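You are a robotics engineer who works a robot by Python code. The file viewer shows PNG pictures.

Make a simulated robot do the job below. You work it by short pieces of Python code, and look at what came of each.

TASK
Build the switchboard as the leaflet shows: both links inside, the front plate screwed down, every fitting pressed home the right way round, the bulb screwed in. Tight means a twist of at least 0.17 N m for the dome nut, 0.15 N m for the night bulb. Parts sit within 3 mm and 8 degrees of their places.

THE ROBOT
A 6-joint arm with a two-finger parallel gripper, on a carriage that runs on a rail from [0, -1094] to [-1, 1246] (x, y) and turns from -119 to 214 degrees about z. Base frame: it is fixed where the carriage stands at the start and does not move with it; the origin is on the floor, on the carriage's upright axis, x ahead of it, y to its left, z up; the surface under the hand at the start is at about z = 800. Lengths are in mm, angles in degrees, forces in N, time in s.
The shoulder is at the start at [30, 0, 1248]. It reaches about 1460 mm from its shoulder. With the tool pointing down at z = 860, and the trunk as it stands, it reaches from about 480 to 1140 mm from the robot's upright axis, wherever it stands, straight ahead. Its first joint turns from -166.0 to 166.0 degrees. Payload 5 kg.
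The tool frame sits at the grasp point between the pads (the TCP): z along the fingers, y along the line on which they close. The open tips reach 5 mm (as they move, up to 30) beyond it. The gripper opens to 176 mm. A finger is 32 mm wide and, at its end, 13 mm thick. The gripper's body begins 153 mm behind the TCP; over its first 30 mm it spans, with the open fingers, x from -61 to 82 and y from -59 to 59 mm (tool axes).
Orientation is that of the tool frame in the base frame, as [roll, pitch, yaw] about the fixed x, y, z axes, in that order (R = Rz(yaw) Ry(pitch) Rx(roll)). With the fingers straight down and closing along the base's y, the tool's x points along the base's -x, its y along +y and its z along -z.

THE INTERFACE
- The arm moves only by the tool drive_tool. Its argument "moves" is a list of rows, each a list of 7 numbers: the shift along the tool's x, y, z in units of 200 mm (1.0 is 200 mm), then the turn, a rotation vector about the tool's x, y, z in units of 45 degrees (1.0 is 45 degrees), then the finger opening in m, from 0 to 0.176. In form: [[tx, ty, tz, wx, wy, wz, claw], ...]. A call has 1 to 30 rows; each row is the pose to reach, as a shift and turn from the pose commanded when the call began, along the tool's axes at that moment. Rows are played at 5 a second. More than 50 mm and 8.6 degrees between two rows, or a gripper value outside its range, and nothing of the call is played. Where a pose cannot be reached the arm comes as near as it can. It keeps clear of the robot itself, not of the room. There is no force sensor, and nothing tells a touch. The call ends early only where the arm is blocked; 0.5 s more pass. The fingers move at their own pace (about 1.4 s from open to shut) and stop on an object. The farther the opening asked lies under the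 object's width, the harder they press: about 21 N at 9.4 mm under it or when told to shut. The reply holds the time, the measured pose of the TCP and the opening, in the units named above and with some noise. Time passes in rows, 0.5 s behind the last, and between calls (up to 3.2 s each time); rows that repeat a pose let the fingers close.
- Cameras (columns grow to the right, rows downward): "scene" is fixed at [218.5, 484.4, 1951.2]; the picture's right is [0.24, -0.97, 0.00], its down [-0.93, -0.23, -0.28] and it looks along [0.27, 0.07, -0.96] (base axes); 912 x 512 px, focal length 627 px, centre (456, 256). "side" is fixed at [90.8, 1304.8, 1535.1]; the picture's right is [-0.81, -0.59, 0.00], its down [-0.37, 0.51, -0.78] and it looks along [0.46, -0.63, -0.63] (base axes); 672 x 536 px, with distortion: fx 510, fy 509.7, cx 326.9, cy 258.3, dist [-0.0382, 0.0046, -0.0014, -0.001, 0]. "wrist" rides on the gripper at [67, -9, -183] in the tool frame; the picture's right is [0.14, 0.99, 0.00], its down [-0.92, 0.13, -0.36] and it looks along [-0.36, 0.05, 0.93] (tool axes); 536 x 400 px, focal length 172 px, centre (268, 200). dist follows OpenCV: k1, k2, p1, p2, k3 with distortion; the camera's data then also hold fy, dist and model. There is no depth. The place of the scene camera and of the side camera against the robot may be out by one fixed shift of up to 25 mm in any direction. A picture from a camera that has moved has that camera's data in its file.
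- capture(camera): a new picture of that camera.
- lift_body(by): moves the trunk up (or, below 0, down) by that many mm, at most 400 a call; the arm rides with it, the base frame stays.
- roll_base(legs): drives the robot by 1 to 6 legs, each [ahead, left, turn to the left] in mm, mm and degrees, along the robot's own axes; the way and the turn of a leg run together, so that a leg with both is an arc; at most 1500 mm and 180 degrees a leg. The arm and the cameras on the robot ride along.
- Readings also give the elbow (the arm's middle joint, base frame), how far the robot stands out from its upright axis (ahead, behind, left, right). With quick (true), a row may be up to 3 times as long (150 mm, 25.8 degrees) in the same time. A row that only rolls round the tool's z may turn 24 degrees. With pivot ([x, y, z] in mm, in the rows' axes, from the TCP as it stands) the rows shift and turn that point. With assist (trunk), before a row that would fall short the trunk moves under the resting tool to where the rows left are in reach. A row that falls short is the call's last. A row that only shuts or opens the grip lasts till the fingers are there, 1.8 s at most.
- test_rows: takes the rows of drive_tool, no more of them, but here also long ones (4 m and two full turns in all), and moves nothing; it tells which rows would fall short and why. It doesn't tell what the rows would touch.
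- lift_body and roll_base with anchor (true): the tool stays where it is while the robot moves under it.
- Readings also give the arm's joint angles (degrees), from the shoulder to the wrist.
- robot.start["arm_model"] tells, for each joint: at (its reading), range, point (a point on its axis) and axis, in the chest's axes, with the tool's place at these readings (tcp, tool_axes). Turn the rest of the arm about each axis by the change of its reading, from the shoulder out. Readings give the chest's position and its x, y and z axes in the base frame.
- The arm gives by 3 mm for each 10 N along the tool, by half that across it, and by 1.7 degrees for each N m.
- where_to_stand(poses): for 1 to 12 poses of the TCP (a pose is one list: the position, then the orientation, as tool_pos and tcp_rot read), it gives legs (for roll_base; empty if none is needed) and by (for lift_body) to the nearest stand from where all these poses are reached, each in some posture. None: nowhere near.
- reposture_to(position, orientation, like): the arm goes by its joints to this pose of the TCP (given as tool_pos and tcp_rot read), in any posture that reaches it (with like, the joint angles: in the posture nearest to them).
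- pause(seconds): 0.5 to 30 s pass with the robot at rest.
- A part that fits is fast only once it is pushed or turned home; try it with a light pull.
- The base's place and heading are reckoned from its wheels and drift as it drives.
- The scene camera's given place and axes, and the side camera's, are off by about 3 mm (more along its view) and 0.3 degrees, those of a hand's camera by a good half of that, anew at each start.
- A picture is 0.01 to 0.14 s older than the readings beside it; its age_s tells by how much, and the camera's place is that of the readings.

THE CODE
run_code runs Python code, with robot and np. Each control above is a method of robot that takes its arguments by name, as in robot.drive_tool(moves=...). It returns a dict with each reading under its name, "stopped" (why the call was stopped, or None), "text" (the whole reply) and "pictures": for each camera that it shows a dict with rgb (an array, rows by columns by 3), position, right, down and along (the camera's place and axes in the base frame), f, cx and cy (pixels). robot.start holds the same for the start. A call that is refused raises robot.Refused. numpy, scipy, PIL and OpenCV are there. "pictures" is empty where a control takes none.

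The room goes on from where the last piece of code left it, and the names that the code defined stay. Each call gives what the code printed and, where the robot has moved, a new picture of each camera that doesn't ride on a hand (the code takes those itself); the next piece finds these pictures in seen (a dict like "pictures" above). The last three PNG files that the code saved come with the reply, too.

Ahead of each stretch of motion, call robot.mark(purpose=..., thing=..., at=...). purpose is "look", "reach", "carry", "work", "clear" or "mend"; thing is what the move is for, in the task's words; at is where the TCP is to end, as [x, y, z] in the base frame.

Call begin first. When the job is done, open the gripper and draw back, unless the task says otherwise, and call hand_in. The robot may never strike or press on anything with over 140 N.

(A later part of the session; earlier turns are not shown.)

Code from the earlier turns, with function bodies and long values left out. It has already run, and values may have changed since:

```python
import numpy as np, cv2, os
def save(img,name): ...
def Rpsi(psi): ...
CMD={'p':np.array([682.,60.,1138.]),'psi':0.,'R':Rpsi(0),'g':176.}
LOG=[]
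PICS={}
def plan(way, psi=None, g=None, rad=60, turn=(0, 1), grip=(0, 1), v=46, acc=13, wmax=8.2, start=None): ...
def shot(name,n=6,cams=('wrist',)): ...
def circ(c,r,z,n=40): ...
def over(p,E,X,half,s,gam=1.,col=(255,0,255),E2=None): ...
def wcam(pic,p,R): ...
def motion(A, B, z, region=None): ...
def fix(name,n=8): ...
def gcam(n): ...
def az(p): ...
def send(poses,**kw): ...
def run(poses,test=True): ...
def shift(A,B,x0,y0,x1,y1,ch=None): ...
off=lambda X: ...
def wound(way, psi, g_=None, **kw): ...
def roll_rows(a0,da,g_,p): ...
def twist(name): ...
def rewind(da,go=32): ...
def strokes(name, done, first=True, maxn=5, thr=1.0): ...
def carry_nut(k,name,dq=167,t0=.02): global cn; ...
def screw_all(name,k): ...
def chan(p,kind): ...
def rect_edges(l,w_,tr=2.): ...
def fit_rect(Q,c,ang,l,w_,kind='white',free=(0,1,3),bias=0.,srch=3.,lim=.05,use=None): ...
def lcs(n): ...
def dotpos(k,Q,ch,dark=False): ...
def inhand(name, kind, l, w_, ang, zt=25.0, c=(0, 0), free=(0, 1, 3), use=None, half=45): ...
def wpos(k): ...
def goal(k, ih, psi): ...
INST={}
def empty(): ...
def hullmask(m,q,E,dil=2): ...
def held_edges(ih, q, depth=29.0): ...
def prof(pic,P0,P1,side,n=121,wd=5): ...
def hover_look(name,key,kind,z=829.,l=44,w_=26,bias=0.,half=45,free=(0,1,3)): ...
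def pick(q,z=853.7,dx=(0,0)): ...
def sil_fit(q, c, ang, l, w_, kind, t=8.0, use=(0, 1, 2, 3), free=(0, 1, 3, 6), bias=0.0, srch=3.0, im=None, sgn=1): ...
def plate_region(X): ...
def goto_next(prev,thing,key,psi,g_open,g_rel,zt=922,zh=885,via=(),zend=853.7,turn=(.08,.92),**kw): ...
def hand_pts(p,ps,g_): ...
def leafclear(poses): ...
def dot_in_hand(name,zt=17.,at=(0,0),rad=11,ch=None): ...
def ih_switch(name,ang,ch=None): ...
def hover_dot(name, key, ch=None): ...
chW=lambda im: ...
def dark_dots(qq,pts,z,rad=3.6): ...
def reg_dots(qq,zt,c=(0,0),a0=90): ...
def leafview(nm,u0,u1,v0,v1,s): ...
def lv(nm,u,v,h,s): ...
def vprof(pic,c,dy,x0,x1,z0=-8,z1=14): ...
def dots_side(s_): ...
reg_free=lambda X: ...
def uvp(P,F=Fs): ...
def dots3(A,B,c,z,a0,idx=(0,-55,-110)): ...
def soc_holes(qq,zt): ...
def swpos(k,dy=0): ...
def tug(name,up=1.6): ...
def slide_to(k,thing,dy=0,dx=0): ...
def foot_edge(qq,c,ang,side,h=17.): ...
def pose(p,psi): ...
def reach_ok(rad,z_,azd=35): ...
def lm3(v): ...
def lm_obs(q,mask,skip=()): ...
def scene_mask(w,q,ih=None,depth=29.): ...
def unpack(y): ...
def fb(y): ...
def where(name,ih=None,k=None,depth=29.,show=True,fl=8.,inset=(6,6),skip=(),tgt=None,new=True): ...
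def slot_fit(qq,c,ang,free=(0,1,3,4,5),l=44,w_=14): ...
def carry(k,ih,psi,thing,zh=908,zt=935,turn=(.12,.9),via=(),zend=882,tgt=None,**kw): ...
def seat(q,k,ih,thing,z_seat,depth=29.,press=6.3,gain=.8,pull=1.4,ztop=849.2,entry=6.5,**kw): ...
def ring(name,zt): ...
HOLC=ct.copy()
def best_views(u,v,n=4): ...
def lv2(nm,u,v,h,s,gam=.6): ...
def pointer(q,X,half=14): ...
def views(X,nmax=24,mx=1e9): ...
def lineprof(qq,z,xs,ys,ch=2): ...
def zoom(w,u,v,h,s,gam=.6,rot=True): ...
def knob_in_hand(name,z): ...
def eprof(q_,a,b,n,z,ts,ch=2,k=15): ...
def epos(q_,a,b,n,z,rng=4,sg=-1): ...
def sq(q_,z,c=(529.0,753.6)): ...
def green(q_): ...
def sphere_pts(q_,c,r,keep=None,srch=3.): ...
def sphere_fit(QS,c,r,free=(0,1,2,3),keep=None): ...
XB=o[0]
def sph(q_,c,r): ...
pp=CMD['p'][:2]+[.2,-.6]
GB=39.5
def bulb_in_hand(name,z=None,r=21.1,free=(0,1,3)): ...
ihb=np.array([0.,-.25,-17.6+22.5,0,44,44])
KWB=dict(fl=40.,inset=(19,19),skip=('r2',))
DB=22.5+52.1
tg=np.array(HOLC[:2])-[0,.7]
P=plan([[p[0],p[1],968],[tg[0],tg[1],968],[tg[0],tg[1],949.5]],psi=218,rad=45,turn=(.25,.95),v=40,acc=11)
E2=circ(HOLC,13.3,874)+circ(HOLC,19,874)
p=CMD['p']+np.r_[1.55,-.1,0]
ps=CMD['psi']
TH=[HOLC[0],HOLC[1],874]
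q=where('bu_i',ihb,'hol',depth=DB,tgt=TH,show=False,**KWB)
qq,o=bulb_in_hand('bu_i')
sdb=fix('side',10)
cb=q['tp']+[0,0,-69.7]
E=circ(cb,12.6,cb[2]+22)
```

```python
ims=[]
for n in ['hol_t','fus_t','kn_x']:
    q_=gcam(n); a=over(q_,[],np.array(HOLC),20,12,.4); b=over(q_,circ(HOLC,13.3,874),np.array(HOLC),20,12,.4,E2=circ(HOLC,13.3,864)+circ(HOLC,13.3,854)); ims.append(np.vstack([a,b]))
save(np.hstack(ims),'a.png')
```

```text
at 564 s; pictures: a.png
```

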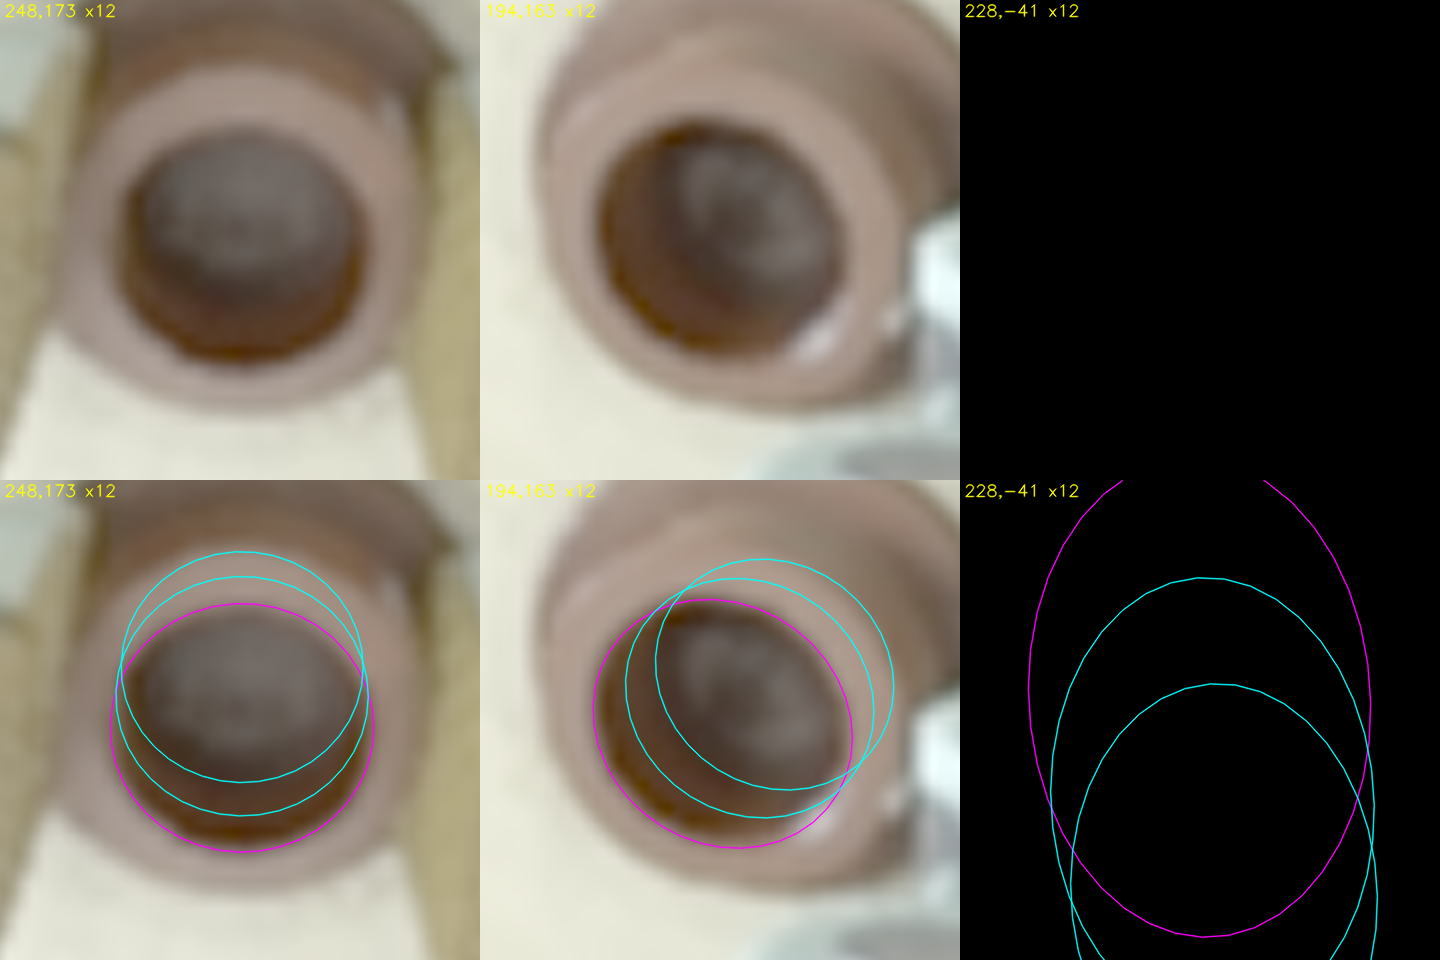

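```python
p=CMD['p']+np.r_[-.1,.2,0]
r=send([(np.r_[p[:2],z_],ps,GB) for z_ in(937.5,934.8,932.5,931.5,931.5)])
q=where('bu_d',ihb,'hol',depth=DB,tgt=TH,show=False,**KWB)
qq,o=bulb_in_hand('bu_d'); print(o)
```

```text
t=564.6 cmd [530.5 549.4 931.5] 218.0 err [-0.3  1.7  1.1] [-0.06  0.08  0.1 ] gap 43.5 q7 -168.7 
located [-1.21  0.36  0.98  0.01  0.11  0.05] 12 marks 87 edge points 0.15  true tcp [529.34 549.81 932.48]
   part foot [529.05 550.02 862.78] top [529.19 550.   937.38] -> move by [0.05 0.03] turn by -38.12
(array([ -0.81787788,  -0.10637256, -17.6       ,  21.44792571]), [37], np.float64(0.62))
at 565 s; pictures: scene, side
```

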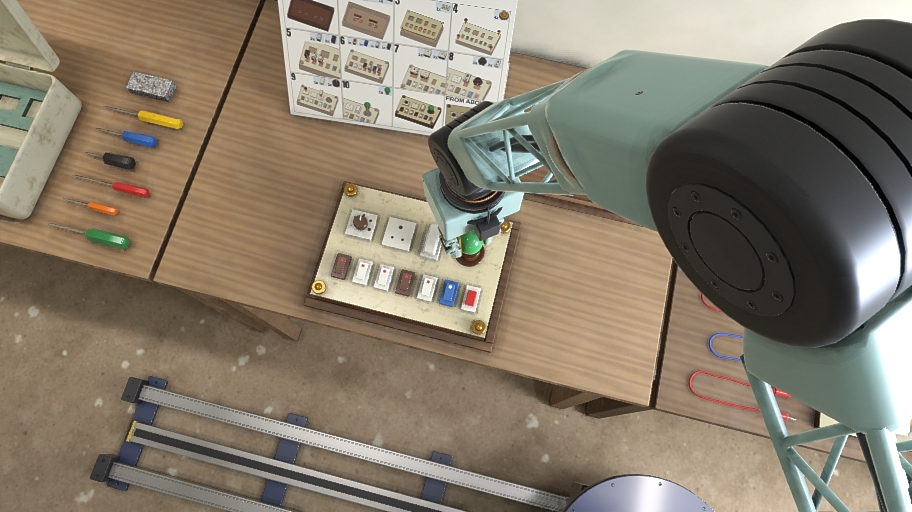

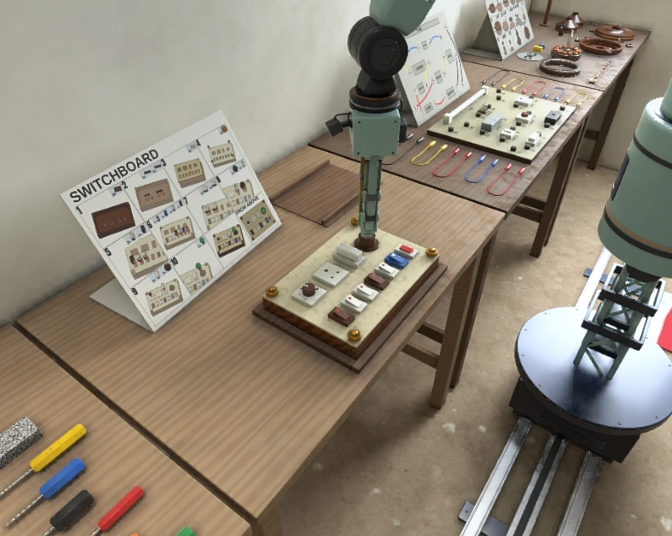

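```python
r=send([(np.r_[p[:2],z_],ps,GB) for z_ in(930.3,929.5,929.5,929.5)])
q=where('bu_d2',ihb,'hol',depth=DB,tgt=TH,show=False,**KWB)
qq,o=bulb_in_hand('bu_d2'); print(o)
SB={'d2':fix('side',10)}; SC={'d2':fix('scene',6)}
```

```text
t=565.5 cmd [530.5 549.4 929.5] 218.0 err [-0.4  0.8  2.7] [-0.06  0.08  0.1 ] gap 43.5 q7 -168.7 
located [-1.09  0.46  2.09  0.05  0.11  0.12] 11 marks 87 edge points 0.13  true tcp [529.45 549.91 931.59]
   part foot [529.16 550.16 861.89] top [529.3  550.1  936.49] -> move by [-0.06 -0.11] turn by -38.19
(array([ -0.61015077,   0.1967406 , -17.6       ,  21.6556478 ]), [37], np.float64(1.21))
at 566 s; pictures: scene, side
```

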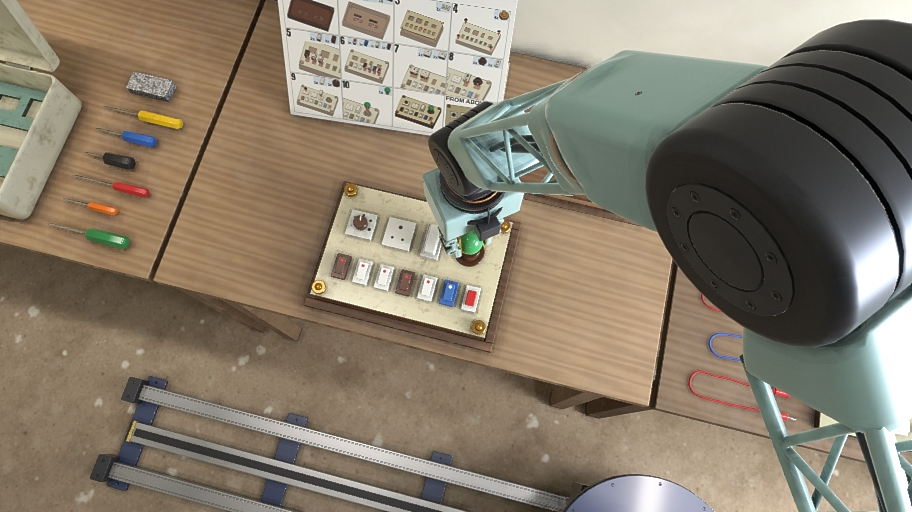

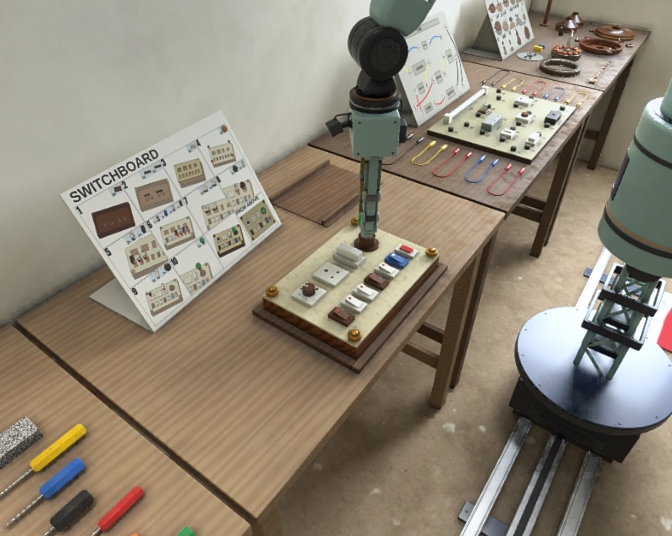

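```python
for n in['bu_c','bu_i','bu_d','bu_d2']:
    qq=wcam(PICS[n],np.zeros(3),Rpsi(0)); xs=np.arange(16,34,.25); o=[]
    pr=np.array([lineprof(qq,-17.6,xs,np.arange(-3,8.1,1),c) for c in range(3)]); gr=pr[1]-pr[0]; g_=-np.gradient(gr); w_=np.clip(g_-.3*g_.max(),0,None)
    xs2=np.arange(-30,-16,.25); pr2=np.array([lineprof(qq,-17.6,xs2,np.arange(-5,5.1,1),c) for c in range(3)]); g2=np.gradient(pr2[1]-pr2[0]); w2=np.clip(g2-.3*g2.max(),0,None)
    print(n,'far',(w_@xs/w_.sum()).round(2),'near',(w2@xs2/w2.sum()).round(2))
ims=[over(wcam(PICS[n],np.zeros(3),Rpsi(0)),sph(qq,np.array([0,0,-17.6]),22.5),np.array([0,0,-17.6]),28,9,.8) for n in['bu_i','bu_d','bu_d2']]
save(np.hstack(ims),'a.png')
```

```text
bu_c far 23.6 near -23.33
bu_i far 23.53 near -22.98
bu_d far 23.29 near -23.11
bu_d2 far 23.96 near -23.02
at 566 s; pictures: a.png
```

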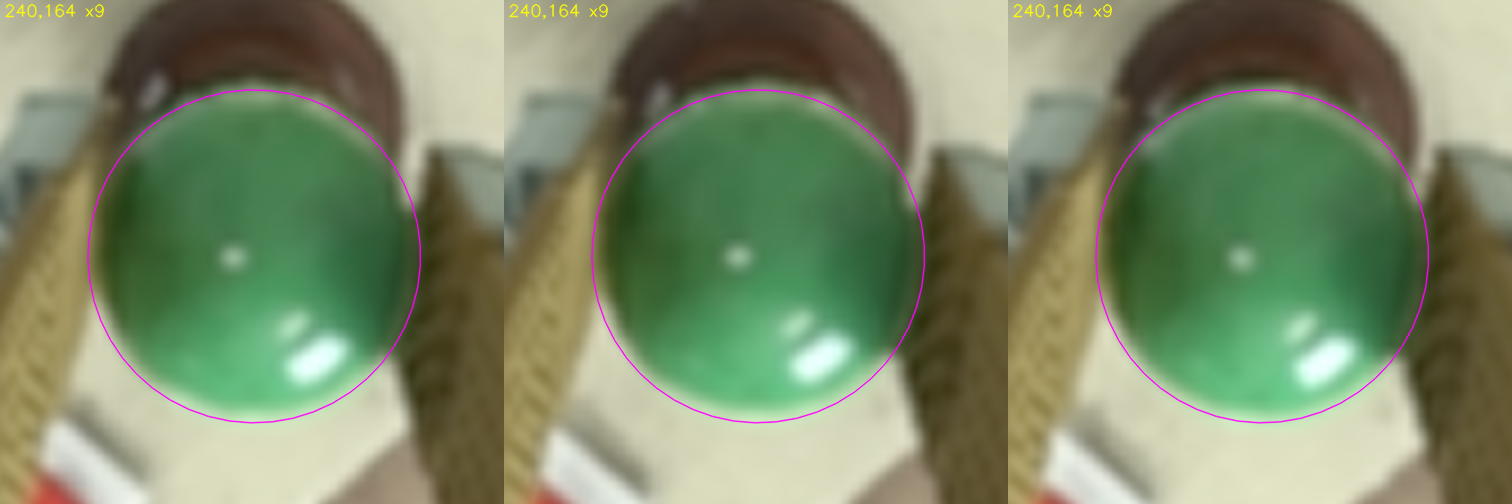

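```python
GB=36.3
def helix(da,dz,g_):
    p=CMD['p']; a0=CMD['psi']; R_=roll_rows(a0,da,g_,p)
    return [(p-[0,0,dz*(a-a0)/da],a,g_) for _,a,_ in R_]
robot.mark(purpose='work',thing='night bulb',at=[round(p[0],1),round(p[1],1),923])
P=[(CMD['p'].copy(),CMD['psi'],GB)]+helix(-338,2.0,GB); P+=[P[-1]]*2
try:
    r=send(P)
except robot.Refused as e:
    print('refused',e)
else:
    q=where('bu_s1',ihb,'hol',depth=DB,tgt=TH,**KWB)
    qq,o=bulb_in_hand('bu_s1'); print(o); SB['s1']=fix('side',10); SC['s1']=fix('scene',6)
```

```text
t=570.4 cmd [530.5 549.4 927.5] -120.0 err [ 0.6  1.6 -0.7] [0.01 0.22 0.2 ] gap 43.5 q7 168.8 
located [-0.47  0.2   0.17  0.03  0.37  0.07] 10 marks 77 edge points 0.12  true tcp [530.07 549.65 927.67]
   part foot [529.4  549.81 857.98] top [529.89 549.78 932.57] -> move by [-0.31  0.24] turn by 29.86
(array([ -0.12946776,   0.1653453 , -17.6       ,  21.6017102 ]), [36], np.float64(0.88))
at 570 s; pictures: scene, side, a.png
```

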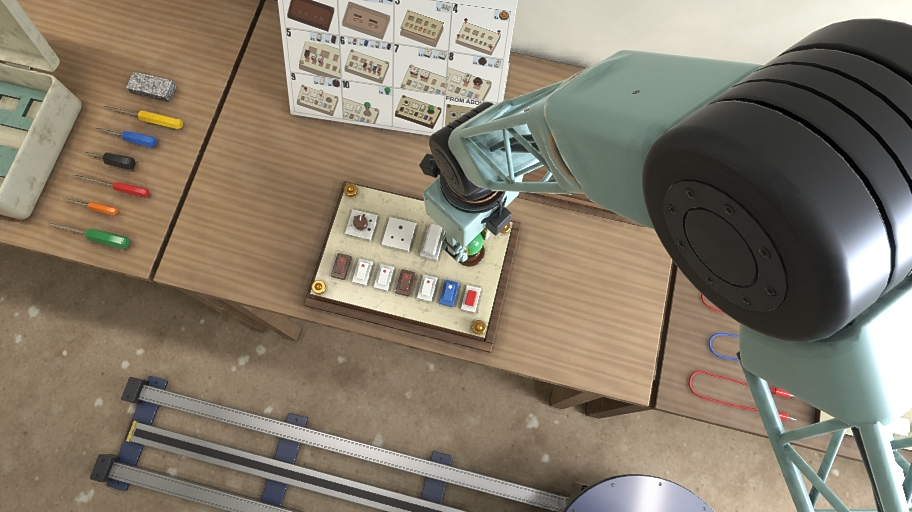

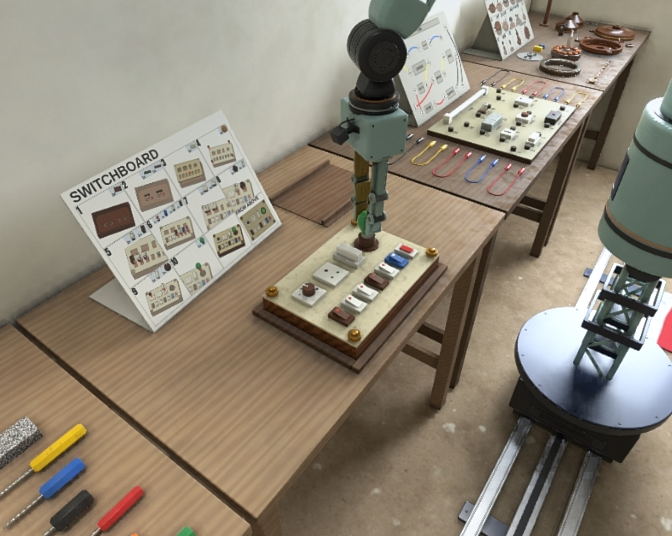

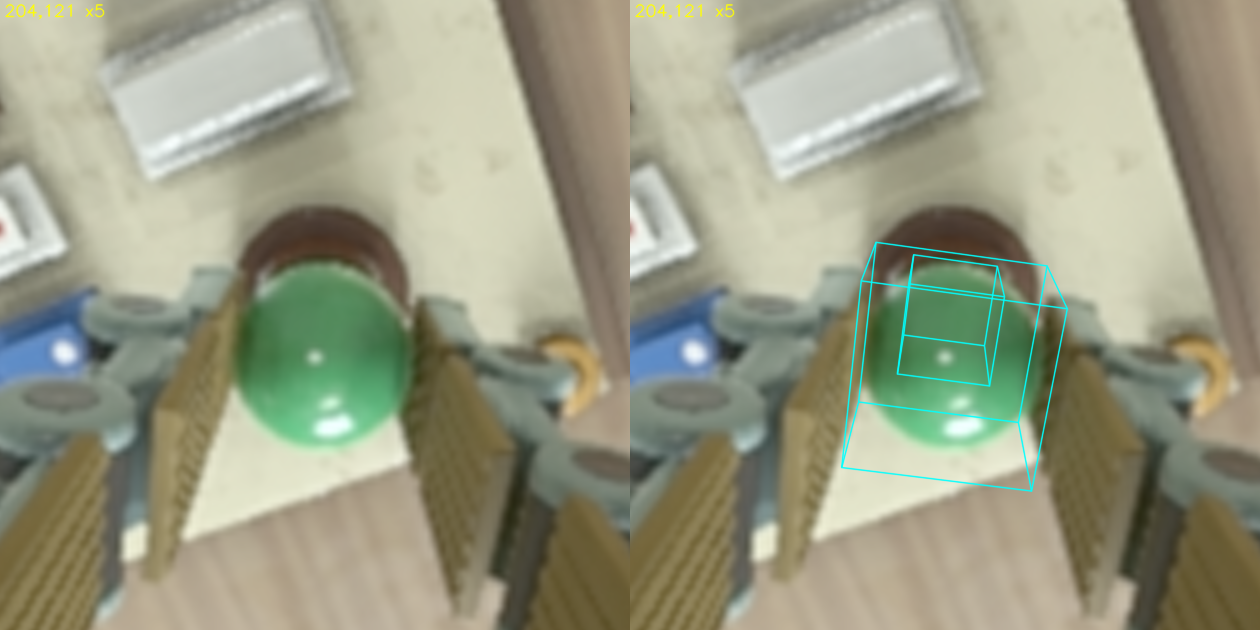

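```python
def bulb_world(k):
    c=np.array([529.1,550,q['tp'][2]-17]); return sphere_fit([SB[k],SC[k]],c,21.2,free=(2,))
def bview(ks,c=None):
    c=np.array([529.1,550,895.]); return np.vstack([np.hstack([over(SB[k],circ(HOLC,19,874)+sph(SB[k],np.array([529.1,550,910.]),22.5),c,26,8,.8) for k in ks]),np.hstack([over(SC[k],circ(HOLC,27,849.2)+sph(SC[k],np.array([529.1,550,910.]),22.5),c,26,8,.8) for k in ks])])
save(bview(['d2','s1']),'a.png')
```

```text
at 570 s; pictures: a.png
```

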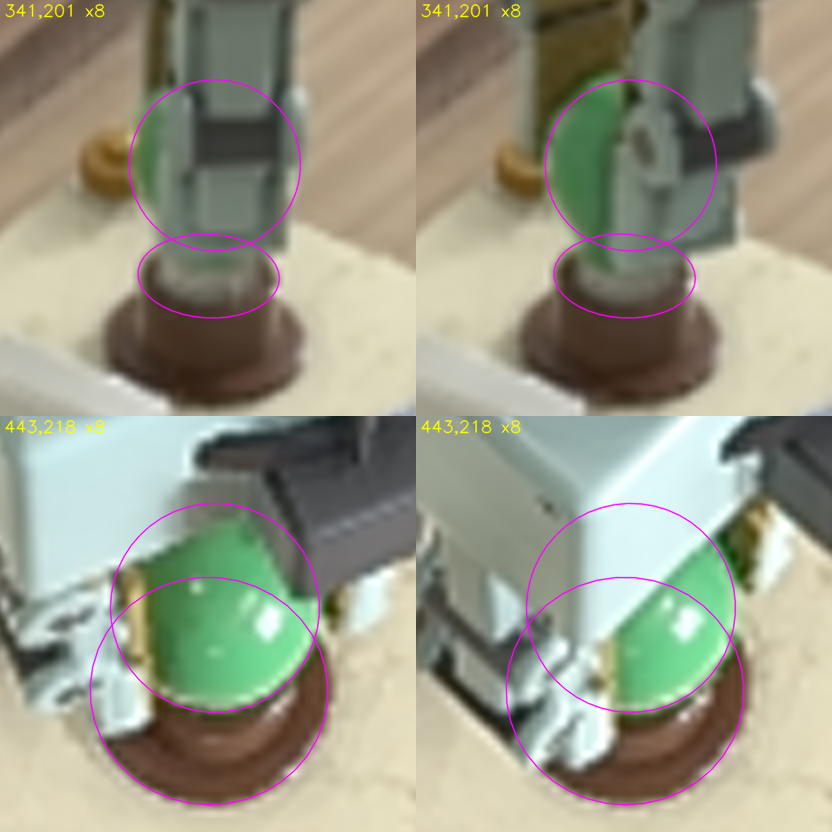

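```python
def back(da,go=53):
    p=CMD['p'].copy(); a=CMD['psi']
    return send([(p,a,go)]+roll_rows(a,da,go,p)+[(p,a+da,GB)])
def stroke(da,pre,dz):
    p=CMD['p']-[0,0,pre]; a0=CMD['psi']; R_=roll_rows(a0,da,GB,p)
    P=[(p,a0,GB)]+[(p-[0,0,dz*(a-a0)/da],a,GB) for _,a,_ in R_]
    return send(P+[P[-1]]*2)
r=back(338)
q0=where('bu_r2',ihb,'hol',depth=DB,tgt=TH,show=False,**KWB); print(bulb_in_hand('bu_r2')[1])
r=stroke(-338,1.2,3.9)
q=where('bu_s2',ihb,'hol',depth=DB,tgt=TH,show=False,**KWB); print(bulb_in_hand('bu_s2')[1]); SB['s2']=fix('side',10); SC['s2']=fix('scene',6)
print('sank',(q0['tp']-q['tp']).round(2))
save(bview(['s1','s2']),'a.png')
```

```text
t=575.9 cmd [530.5 549.4 927.5] 218.0 err [ 0.5  1.7 -0.7] [-0.14  0.02  0.3 ] gap 43.7 q7 -168.5 
located [-0.66  0.5   0.02 -0.1   0.04  0.29] 12 marks 86 edge points 0.13  true tcp [529.88 549.95 927.52]
   part foot [529.68 550.03 857.82] top [529.73 550.15 932.42] -> move by [-0.58  0.02] turn by -38.36
(array([  0.08618757,  -0.1148764 , -17.6       ,  21.60217074]), [37], np.float64(0.94))
t=580.7 cmd [530.5 549.4 922.4] -120.0 err [-0.   2.   2.3] [ 0.04 -0.14  0.1 ] gap 43.7 q7 169.3 
located [-1.24  0.69  1.85  0.07 -0.    0.05] 10 marks 78 edge points 0.12  true tcp [529.31 550.14 924.25]
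   part foot [529.09 550.36 854.55] top [529.09 550.26 929.15] -> move by [ 0.   -0.31] turn by 29.88
(array([ -0.04065781,  -0.22963747, -17.6       ,  21.65167192]), [38], np.float64(1.04))
sank [ 0.58 -0.19  3.27]
at 581 s; pictures: scene, side, a.png
```

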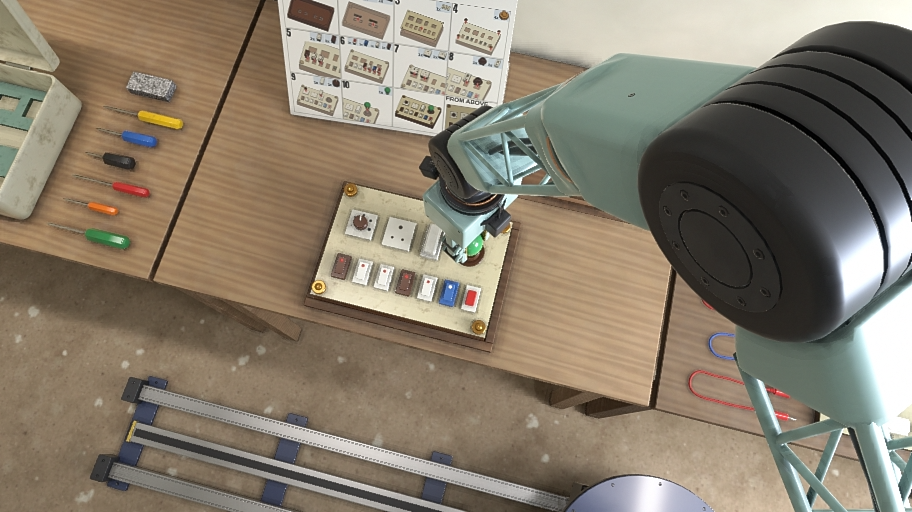

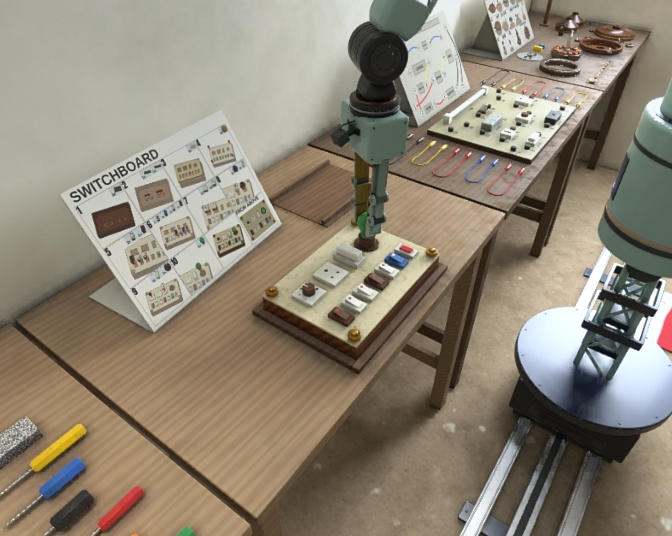

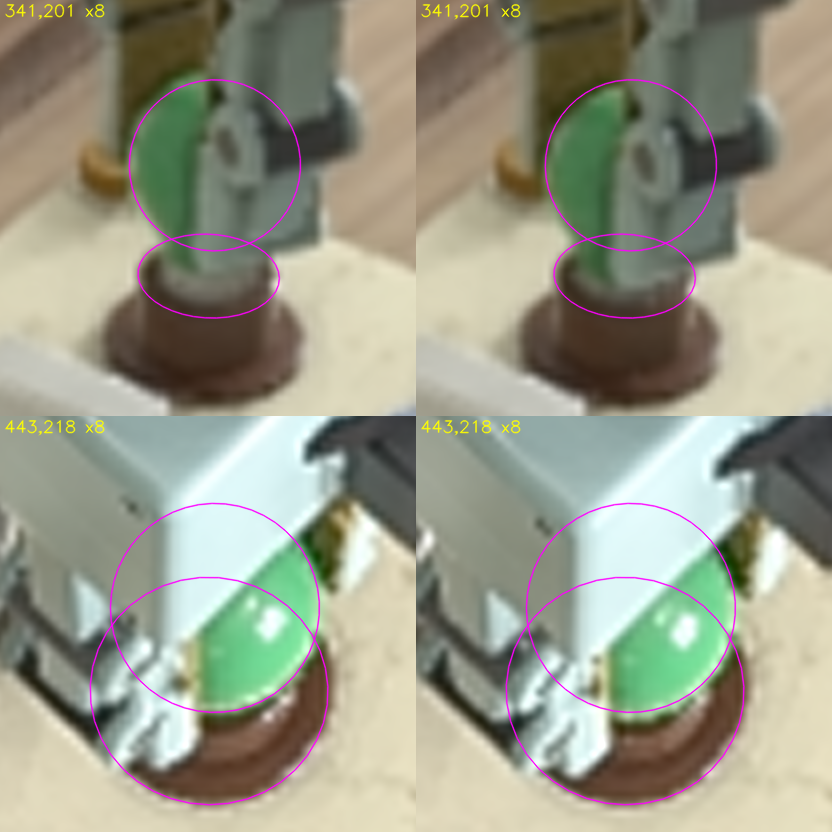

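```python
p=CMD['p']+[0,0,1.2]; a=CMD['psi']
r=send([(p,a,53)]+roll_rows(a,338,53,p)+[(p,a+338,GB)])
q0=where('bu_r3',ihb,'hol',depth=DB,tgt=TH,show=False,**KWB); print(bulb_in_hand('bu_r3')[1])
r=stroke(-190,1.0,1.9)
q=where('bu_s3',ihb,'hol',depth=DB,tgt=TH,show=False,**KWB); print(bulb_in_hand('bu_s3')[1]); SB['s3']=fix('side',10); SC['s3']=fix('scene',6)
print('sank',(q0['tp']-q['tp']).round(2))
save(bview(['s2','s3']),'a.png')
```

```text
t=586.3 cmd [530.5 549.4 923.6] 218.0 err [-0.4  1.7 -1.4] [-0.22 -0.04  0.3 ] gap 43.9 q7 -168.5 
located [-0.88  0.46 -1.07 -0.14  0.08  0.25] 12 marks 86 edge points 0.16  true tcp [529.67 549.91 922.53]
   part foot [529.41 549.94 852.83] top [529.52 550.12 927.43] -> move by [-0.32  0.11] turn by -38.32
(array([  0.32320719,  -0.3657932 , -17.6       ,  21.72742985]), [37], np.float64(1.07))
t=589.2 cmd [530.5 549.4 920.7] 28.0 err [-0.4  3.1  1.5] [ 0.08  0.27 -0.2 ] gap 43.9 q7 20.9 
located [-0.55  0.7   0.59 -0.09  0.18 -0.25] 8 marks 67 edge points 0.14  true tcp [529.99 550.15 921.29]
   part foot [529.89 549.83 851.59] top [530.12 549.94 926.19] -> move by [-0.8   0.22] turn by -27.82
(array([ -0.39417368,  -0.42005952, -17.6       ,  22.11657956]), [40], np.float64(0.55))
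sank [-0.32 -0.24  1.24]
at 589 s; pictures: scene, side, a.png
```

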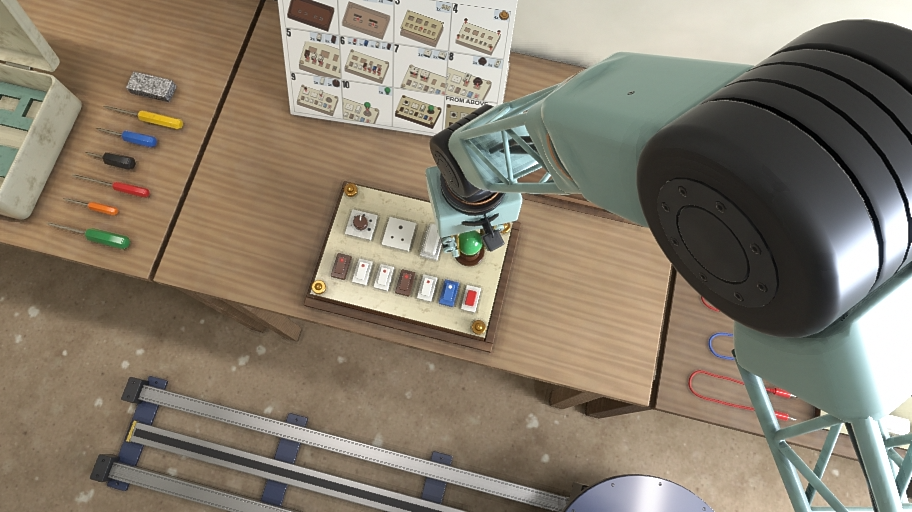

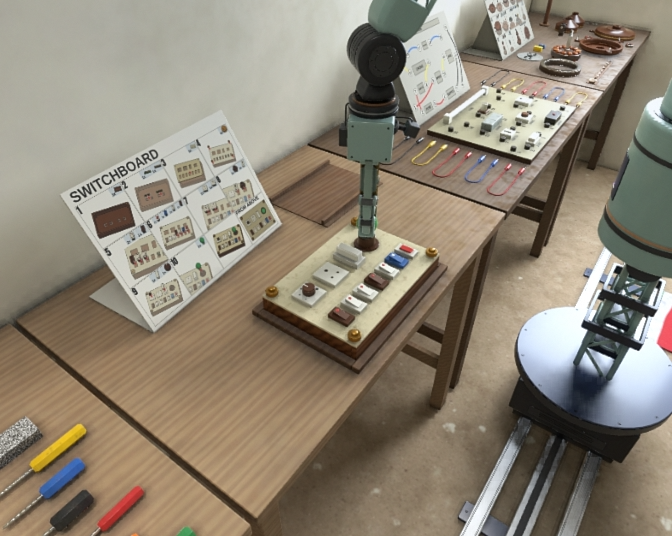

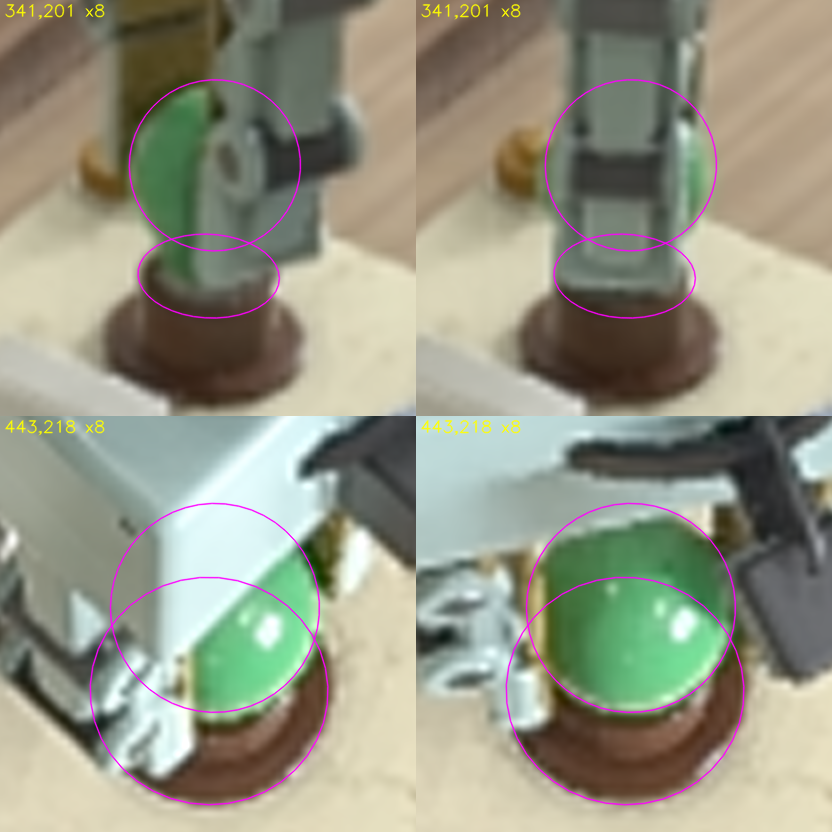

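```python
q0=q
r=stroke(-100,0.,1.1)
q=where('bu_s4',ihb,'hol',depth=DB,tgt=TH,show=False,**KWB); print(bulb_in_hand('bu_s4')[1]); SB['s4']=fix('side',10); SC['s4']=fix('scene',6)
print('sank',(q0['tp']-q['tp']).round(2))
save(bview(['s2','s3','s4']),'a.png')
```

```text
t=591.2 cmd [530.5 549.4 919.6] -72.0 err [ 0.7  0.8 -0.4] [-0.25  0.13  0.5 ] gap 43.1 q7 121.0 
located [-1.11 -0.54 -0.08 -0.21  0.09  0.42] 8 marks 69 edge points 0.14  true tcp [529.43 548.91 919.52]
   part foot [529.09 548.57 849.82] top [529.2  548.84 924.42] -> move by [0.   1.47] turn by -18.49
(array([ -0.35571651,   0.40987526, -17.6       ,  22.00291049]), [36], np.float64(0.77))
sank [0.56 1.25 1.77]
at 591 s; pictures: scene, side, a.png
```

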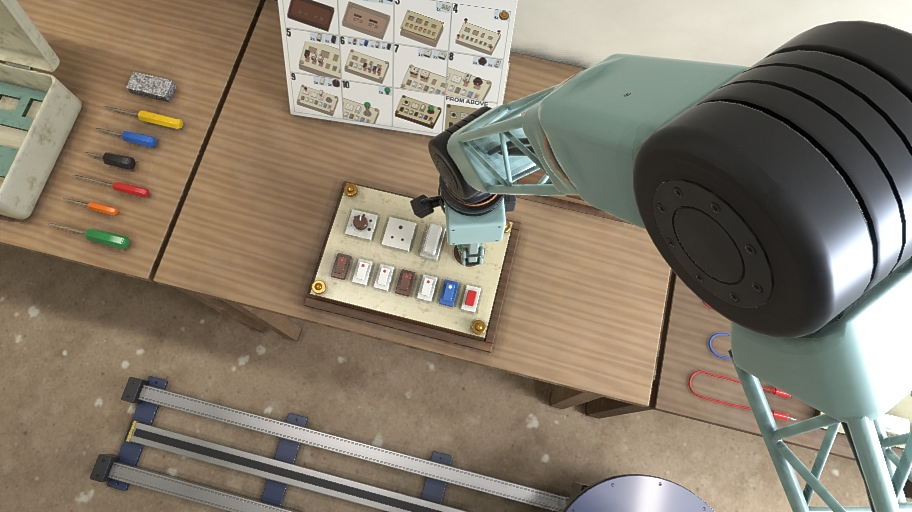

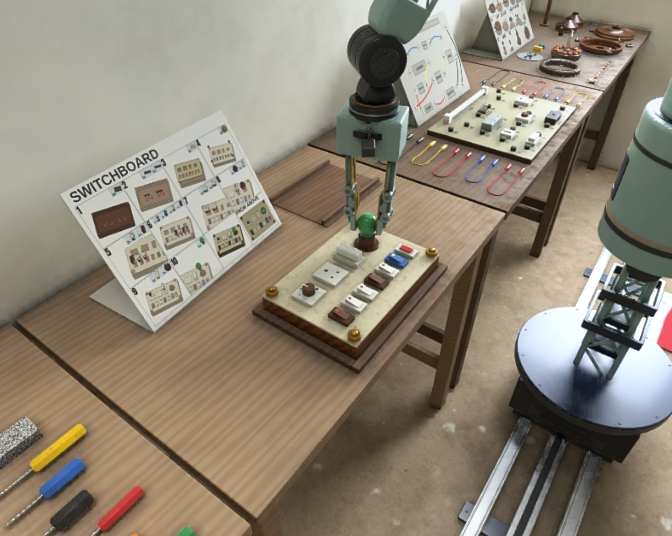

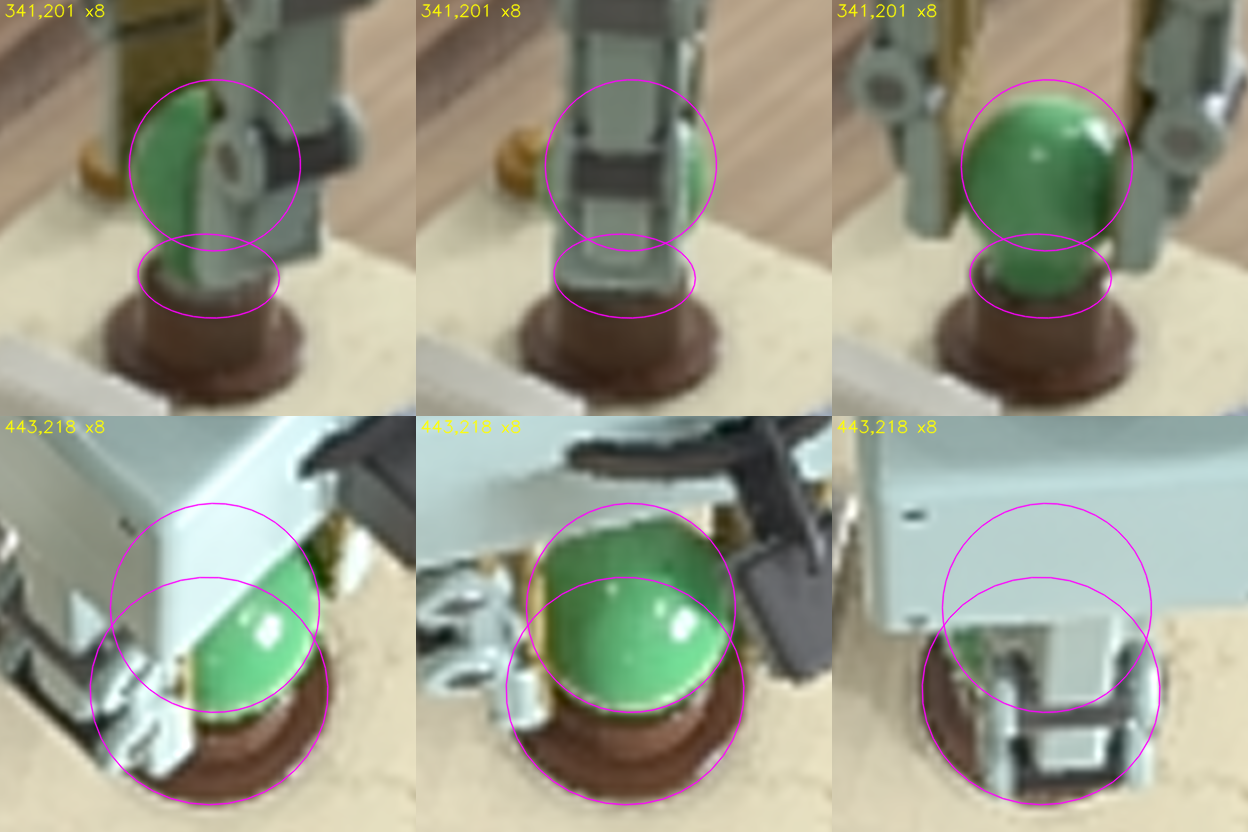

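```python
q0=q; GB=33.
p=CMD['p']-[0,0,.6]; a=CMD['psi']
r=send([(CMD['p'].copy(),a,GB)]+[(p,a-d_,GB) for d_ in(4,10,16,20,20,20)])
q=where('bu_s5',ihb,'hol',depth=DB,tgt=TH,**KWB); print(bulb_in_hand('bu_s5')[1]); SB['s5']=fix('side',10); SC['s5']=fix('scene',6)
print('sank',(q0['tp']-q['tp']).round(2), 'bulb shift in side picture',shift(SB['s4'],SB['s5'],361,211,374,220),'holder',shift(SB['s4'],SB['s5'],353,240,380,252))
save(bview(['s4','s5']),'b.png')
```

```text
t=592.8 cmd [530.5 549.4 919. ] -92.0 err [-0.4  1.   1.1] [-0.19  0.21  0.7 ] gap 44.0 q7 140.8 
located [-1.3  -0.24 -0.28 -0.16  0.26  0.59] 6 marks 70 edge points 0.12  true tcp [529.25 549.21 918.72]
   part foot [528.68 549.02 849.03] top [529.02 549.23 923.63] -> move by [0.41 1.03] turn by 1.34
(array([ -0.10756823,   0.17365885, -17.6       ,  22.21966696]), [37], np.float64(0.64))
sank [ 0.18 -0.3   0.8 ] bulb shift in side picture (array([-0.13, -0.08,  0.9 , 17.74]), np.float64(16.8)) holder (array([-0.03,  0.01,  1.01, -0.73]), np.float64(3.2))
at 593 s; pictures: scene, side, a.png, b.png
```

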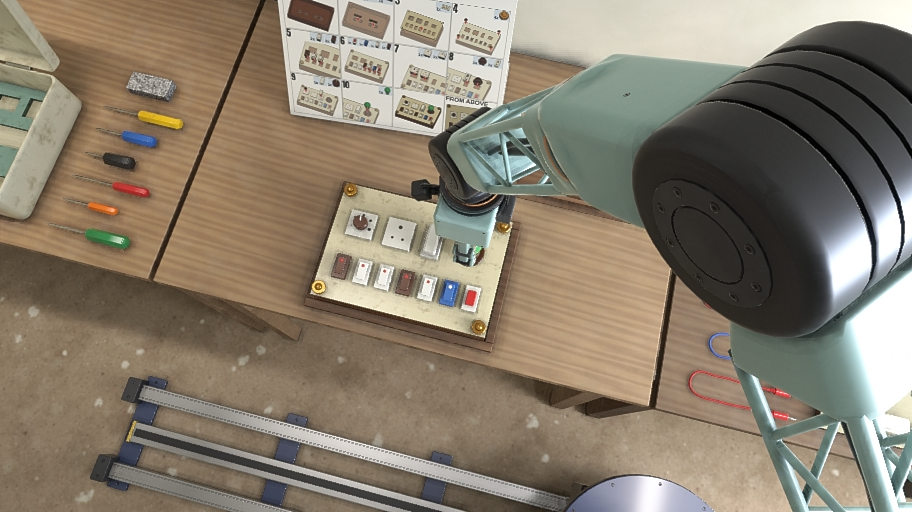

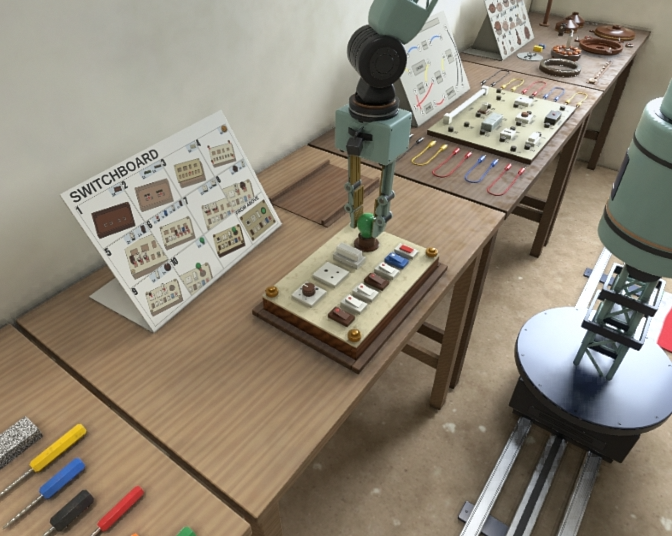

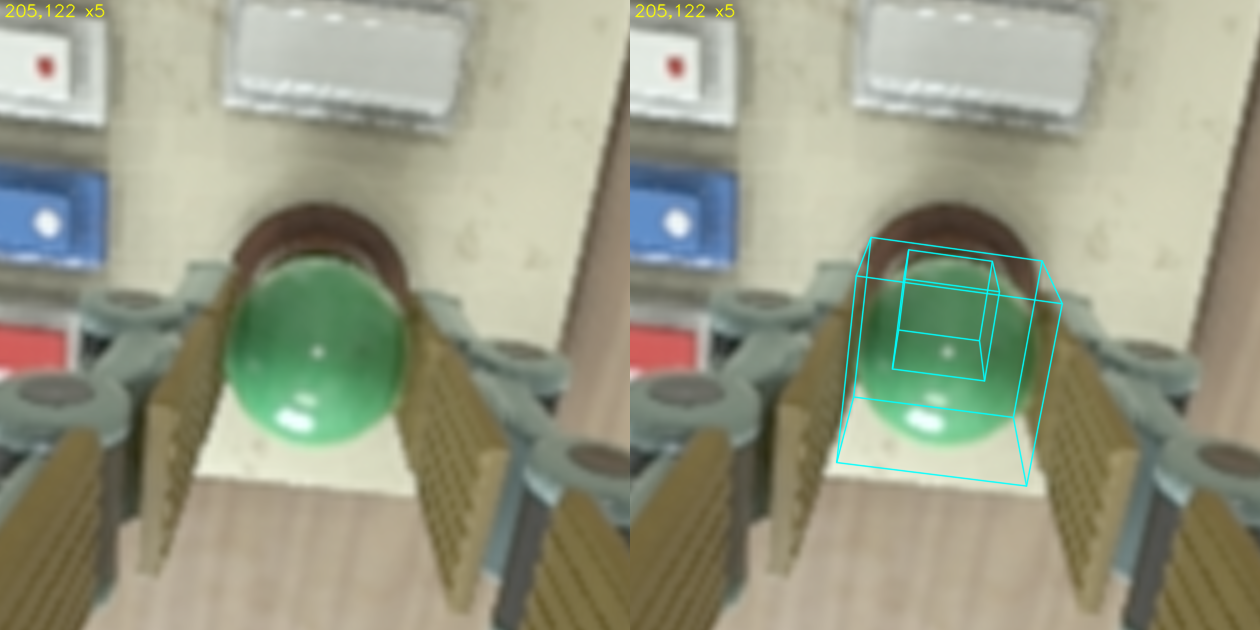

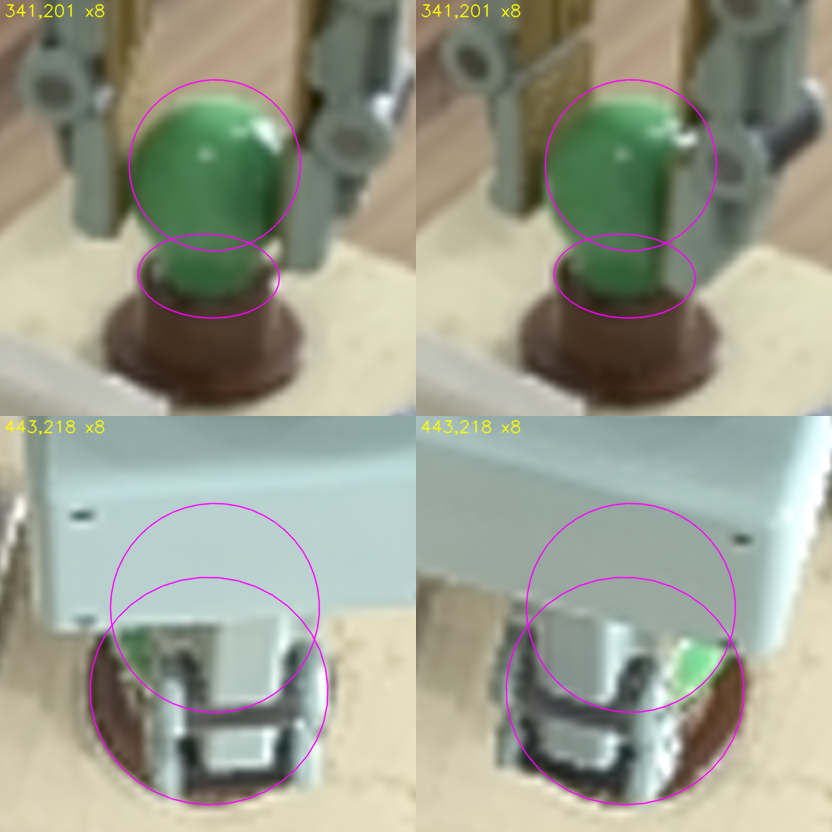

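```python
q5=q; p=CMD['p'].copy(); a=CMD['psi']
r=send([(p+[0,0,d_],a,GB) for d_ in(.5,1.0,1.0,1.0,1.0)])
q=where('bu_t',ihb,'hol',depth=DB,tgt=TH,show=False,**KWB); SB['t']=fix('side',10); SC['t']=fix('scene',6)
print('hand moved',(q['tp']-q5['tp']).round(2),motion(PICS['bu_s5'],PICS['bu_t'],853,region=plate_region))
print('bulb',shift(SB['s5'],SB['t'],358,211,371,222),'holder',shift(SB['s5'],SB['t'],353,240,380,252),'finger',shift(SB['s5'],SB['t'],375,210,392,232))
```

```text
t=593.9 cmd [530.5 549.4 920. ] -92.0 err [-0.5  1.   0.2] [-0.19  0.21  0.7 ] gap 44.0 q7 140.8 
located [-1.36 -0.26 -1.27 -0.15  0.24  0.59] 6 marks 70 edge points 0.12  true tcp [529.19 549.19 918.73]
   part foot [528.65 549.01 849.03] top [528.96 549.21 923.63] -> move by [0.45 1.04] turn by 1.34
hand moved [-0.06 -0.02  0.  ] (array([-0.03, -0.  ,  0.06, -0.01, -0.01,  0.01]), 108, np.float64(0.21))
bulb (array([-0.01, -0.01,  1.01, -0.77]), np.float64(0.6)) holder (array([0.02, 0.01, 0.99, 0.34]), np.float64(1.6)) finger (array([ 0.  , -0.01,  0.99,  1.14]), np.float64(1.8))
at 594 s; pictures: scene, side
```

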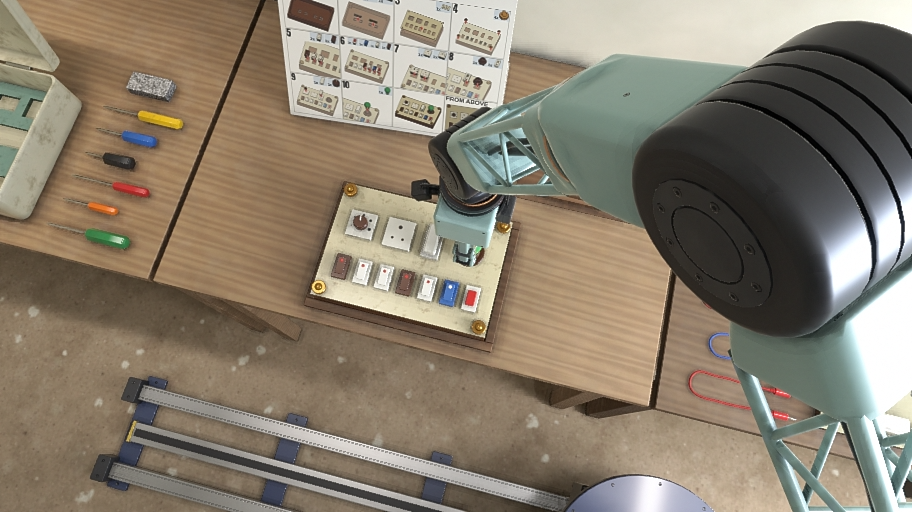

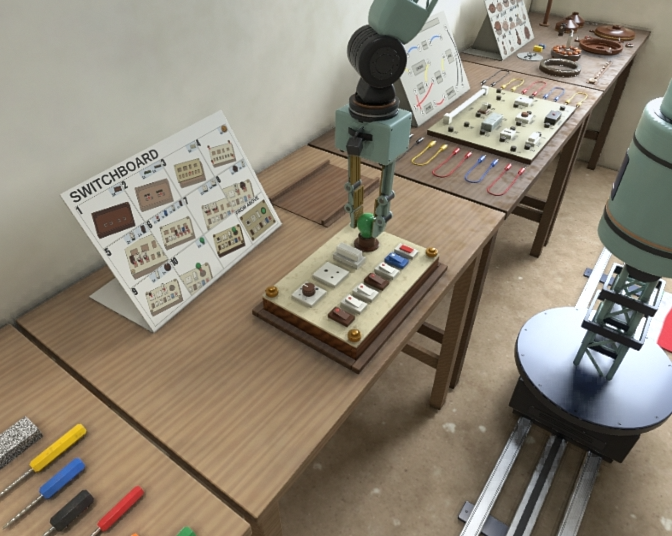

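```python
robot.mark(purpose='clear',thing='night bulb',at=[round(p[0],1),round(p[1],1),round(p[2],1)])
r=send([(p,a,GB),(p,a,54)])
qo=where('bu_o',ihb,'hol',depth=DB,tgt=TH,show=False,**KWB); SB['o']=fix('side',10); SC['o']=fix('scene',6)
print('hand moved',(qo['x']-q['x']).round(2),motion(PICS['bu_t'],PICS['bu_o'],853,region=plate_region))
print('holder',shift(SB['t'],SB['o'],353,240,380,252))
print([l[1]['joint angles'] for l in LOG[-3:]])
```

```text
t=594.9 cmd [530.5 549.4 919. ] -92.0 err [-0.   1.3  1.3] [-0.19  0.21  0.2 ] gap 54.3 q7 141.2 
located [-0.8   0.08 -0.13 -0.19  0.29  0.13] 6 marks 69 edge points 0.14  true tcp [529.75 549.53 918.87]
   part foot [529.15 549.31 849.17] top [529.52 549.56 923.77] -> move by [-0.05  0.74] turn by 1.8
hand moved [ 0.56  0.34  1.14 -0.04  0.05 -0.46] (array([ 0.6 ,  0.32,  0.21, -0.03,  0.06, -0.46]), 109, np.float64(1.37))
holder (array([0.09, 0.01, 0.98, 1.26]), np.float64(4.5))
[[-49.2, 48.0, 0.0, 104.7, -0.1, 27.5, 140.8], [-49.2, 48.0, 0.0, 104.8, -0.1, 27.5, 140.8], [-49.2, 48.0, 0.0, 104.7, -0.1, 27.6, 141.2]]
at 595 s; pictures: scene, side
```

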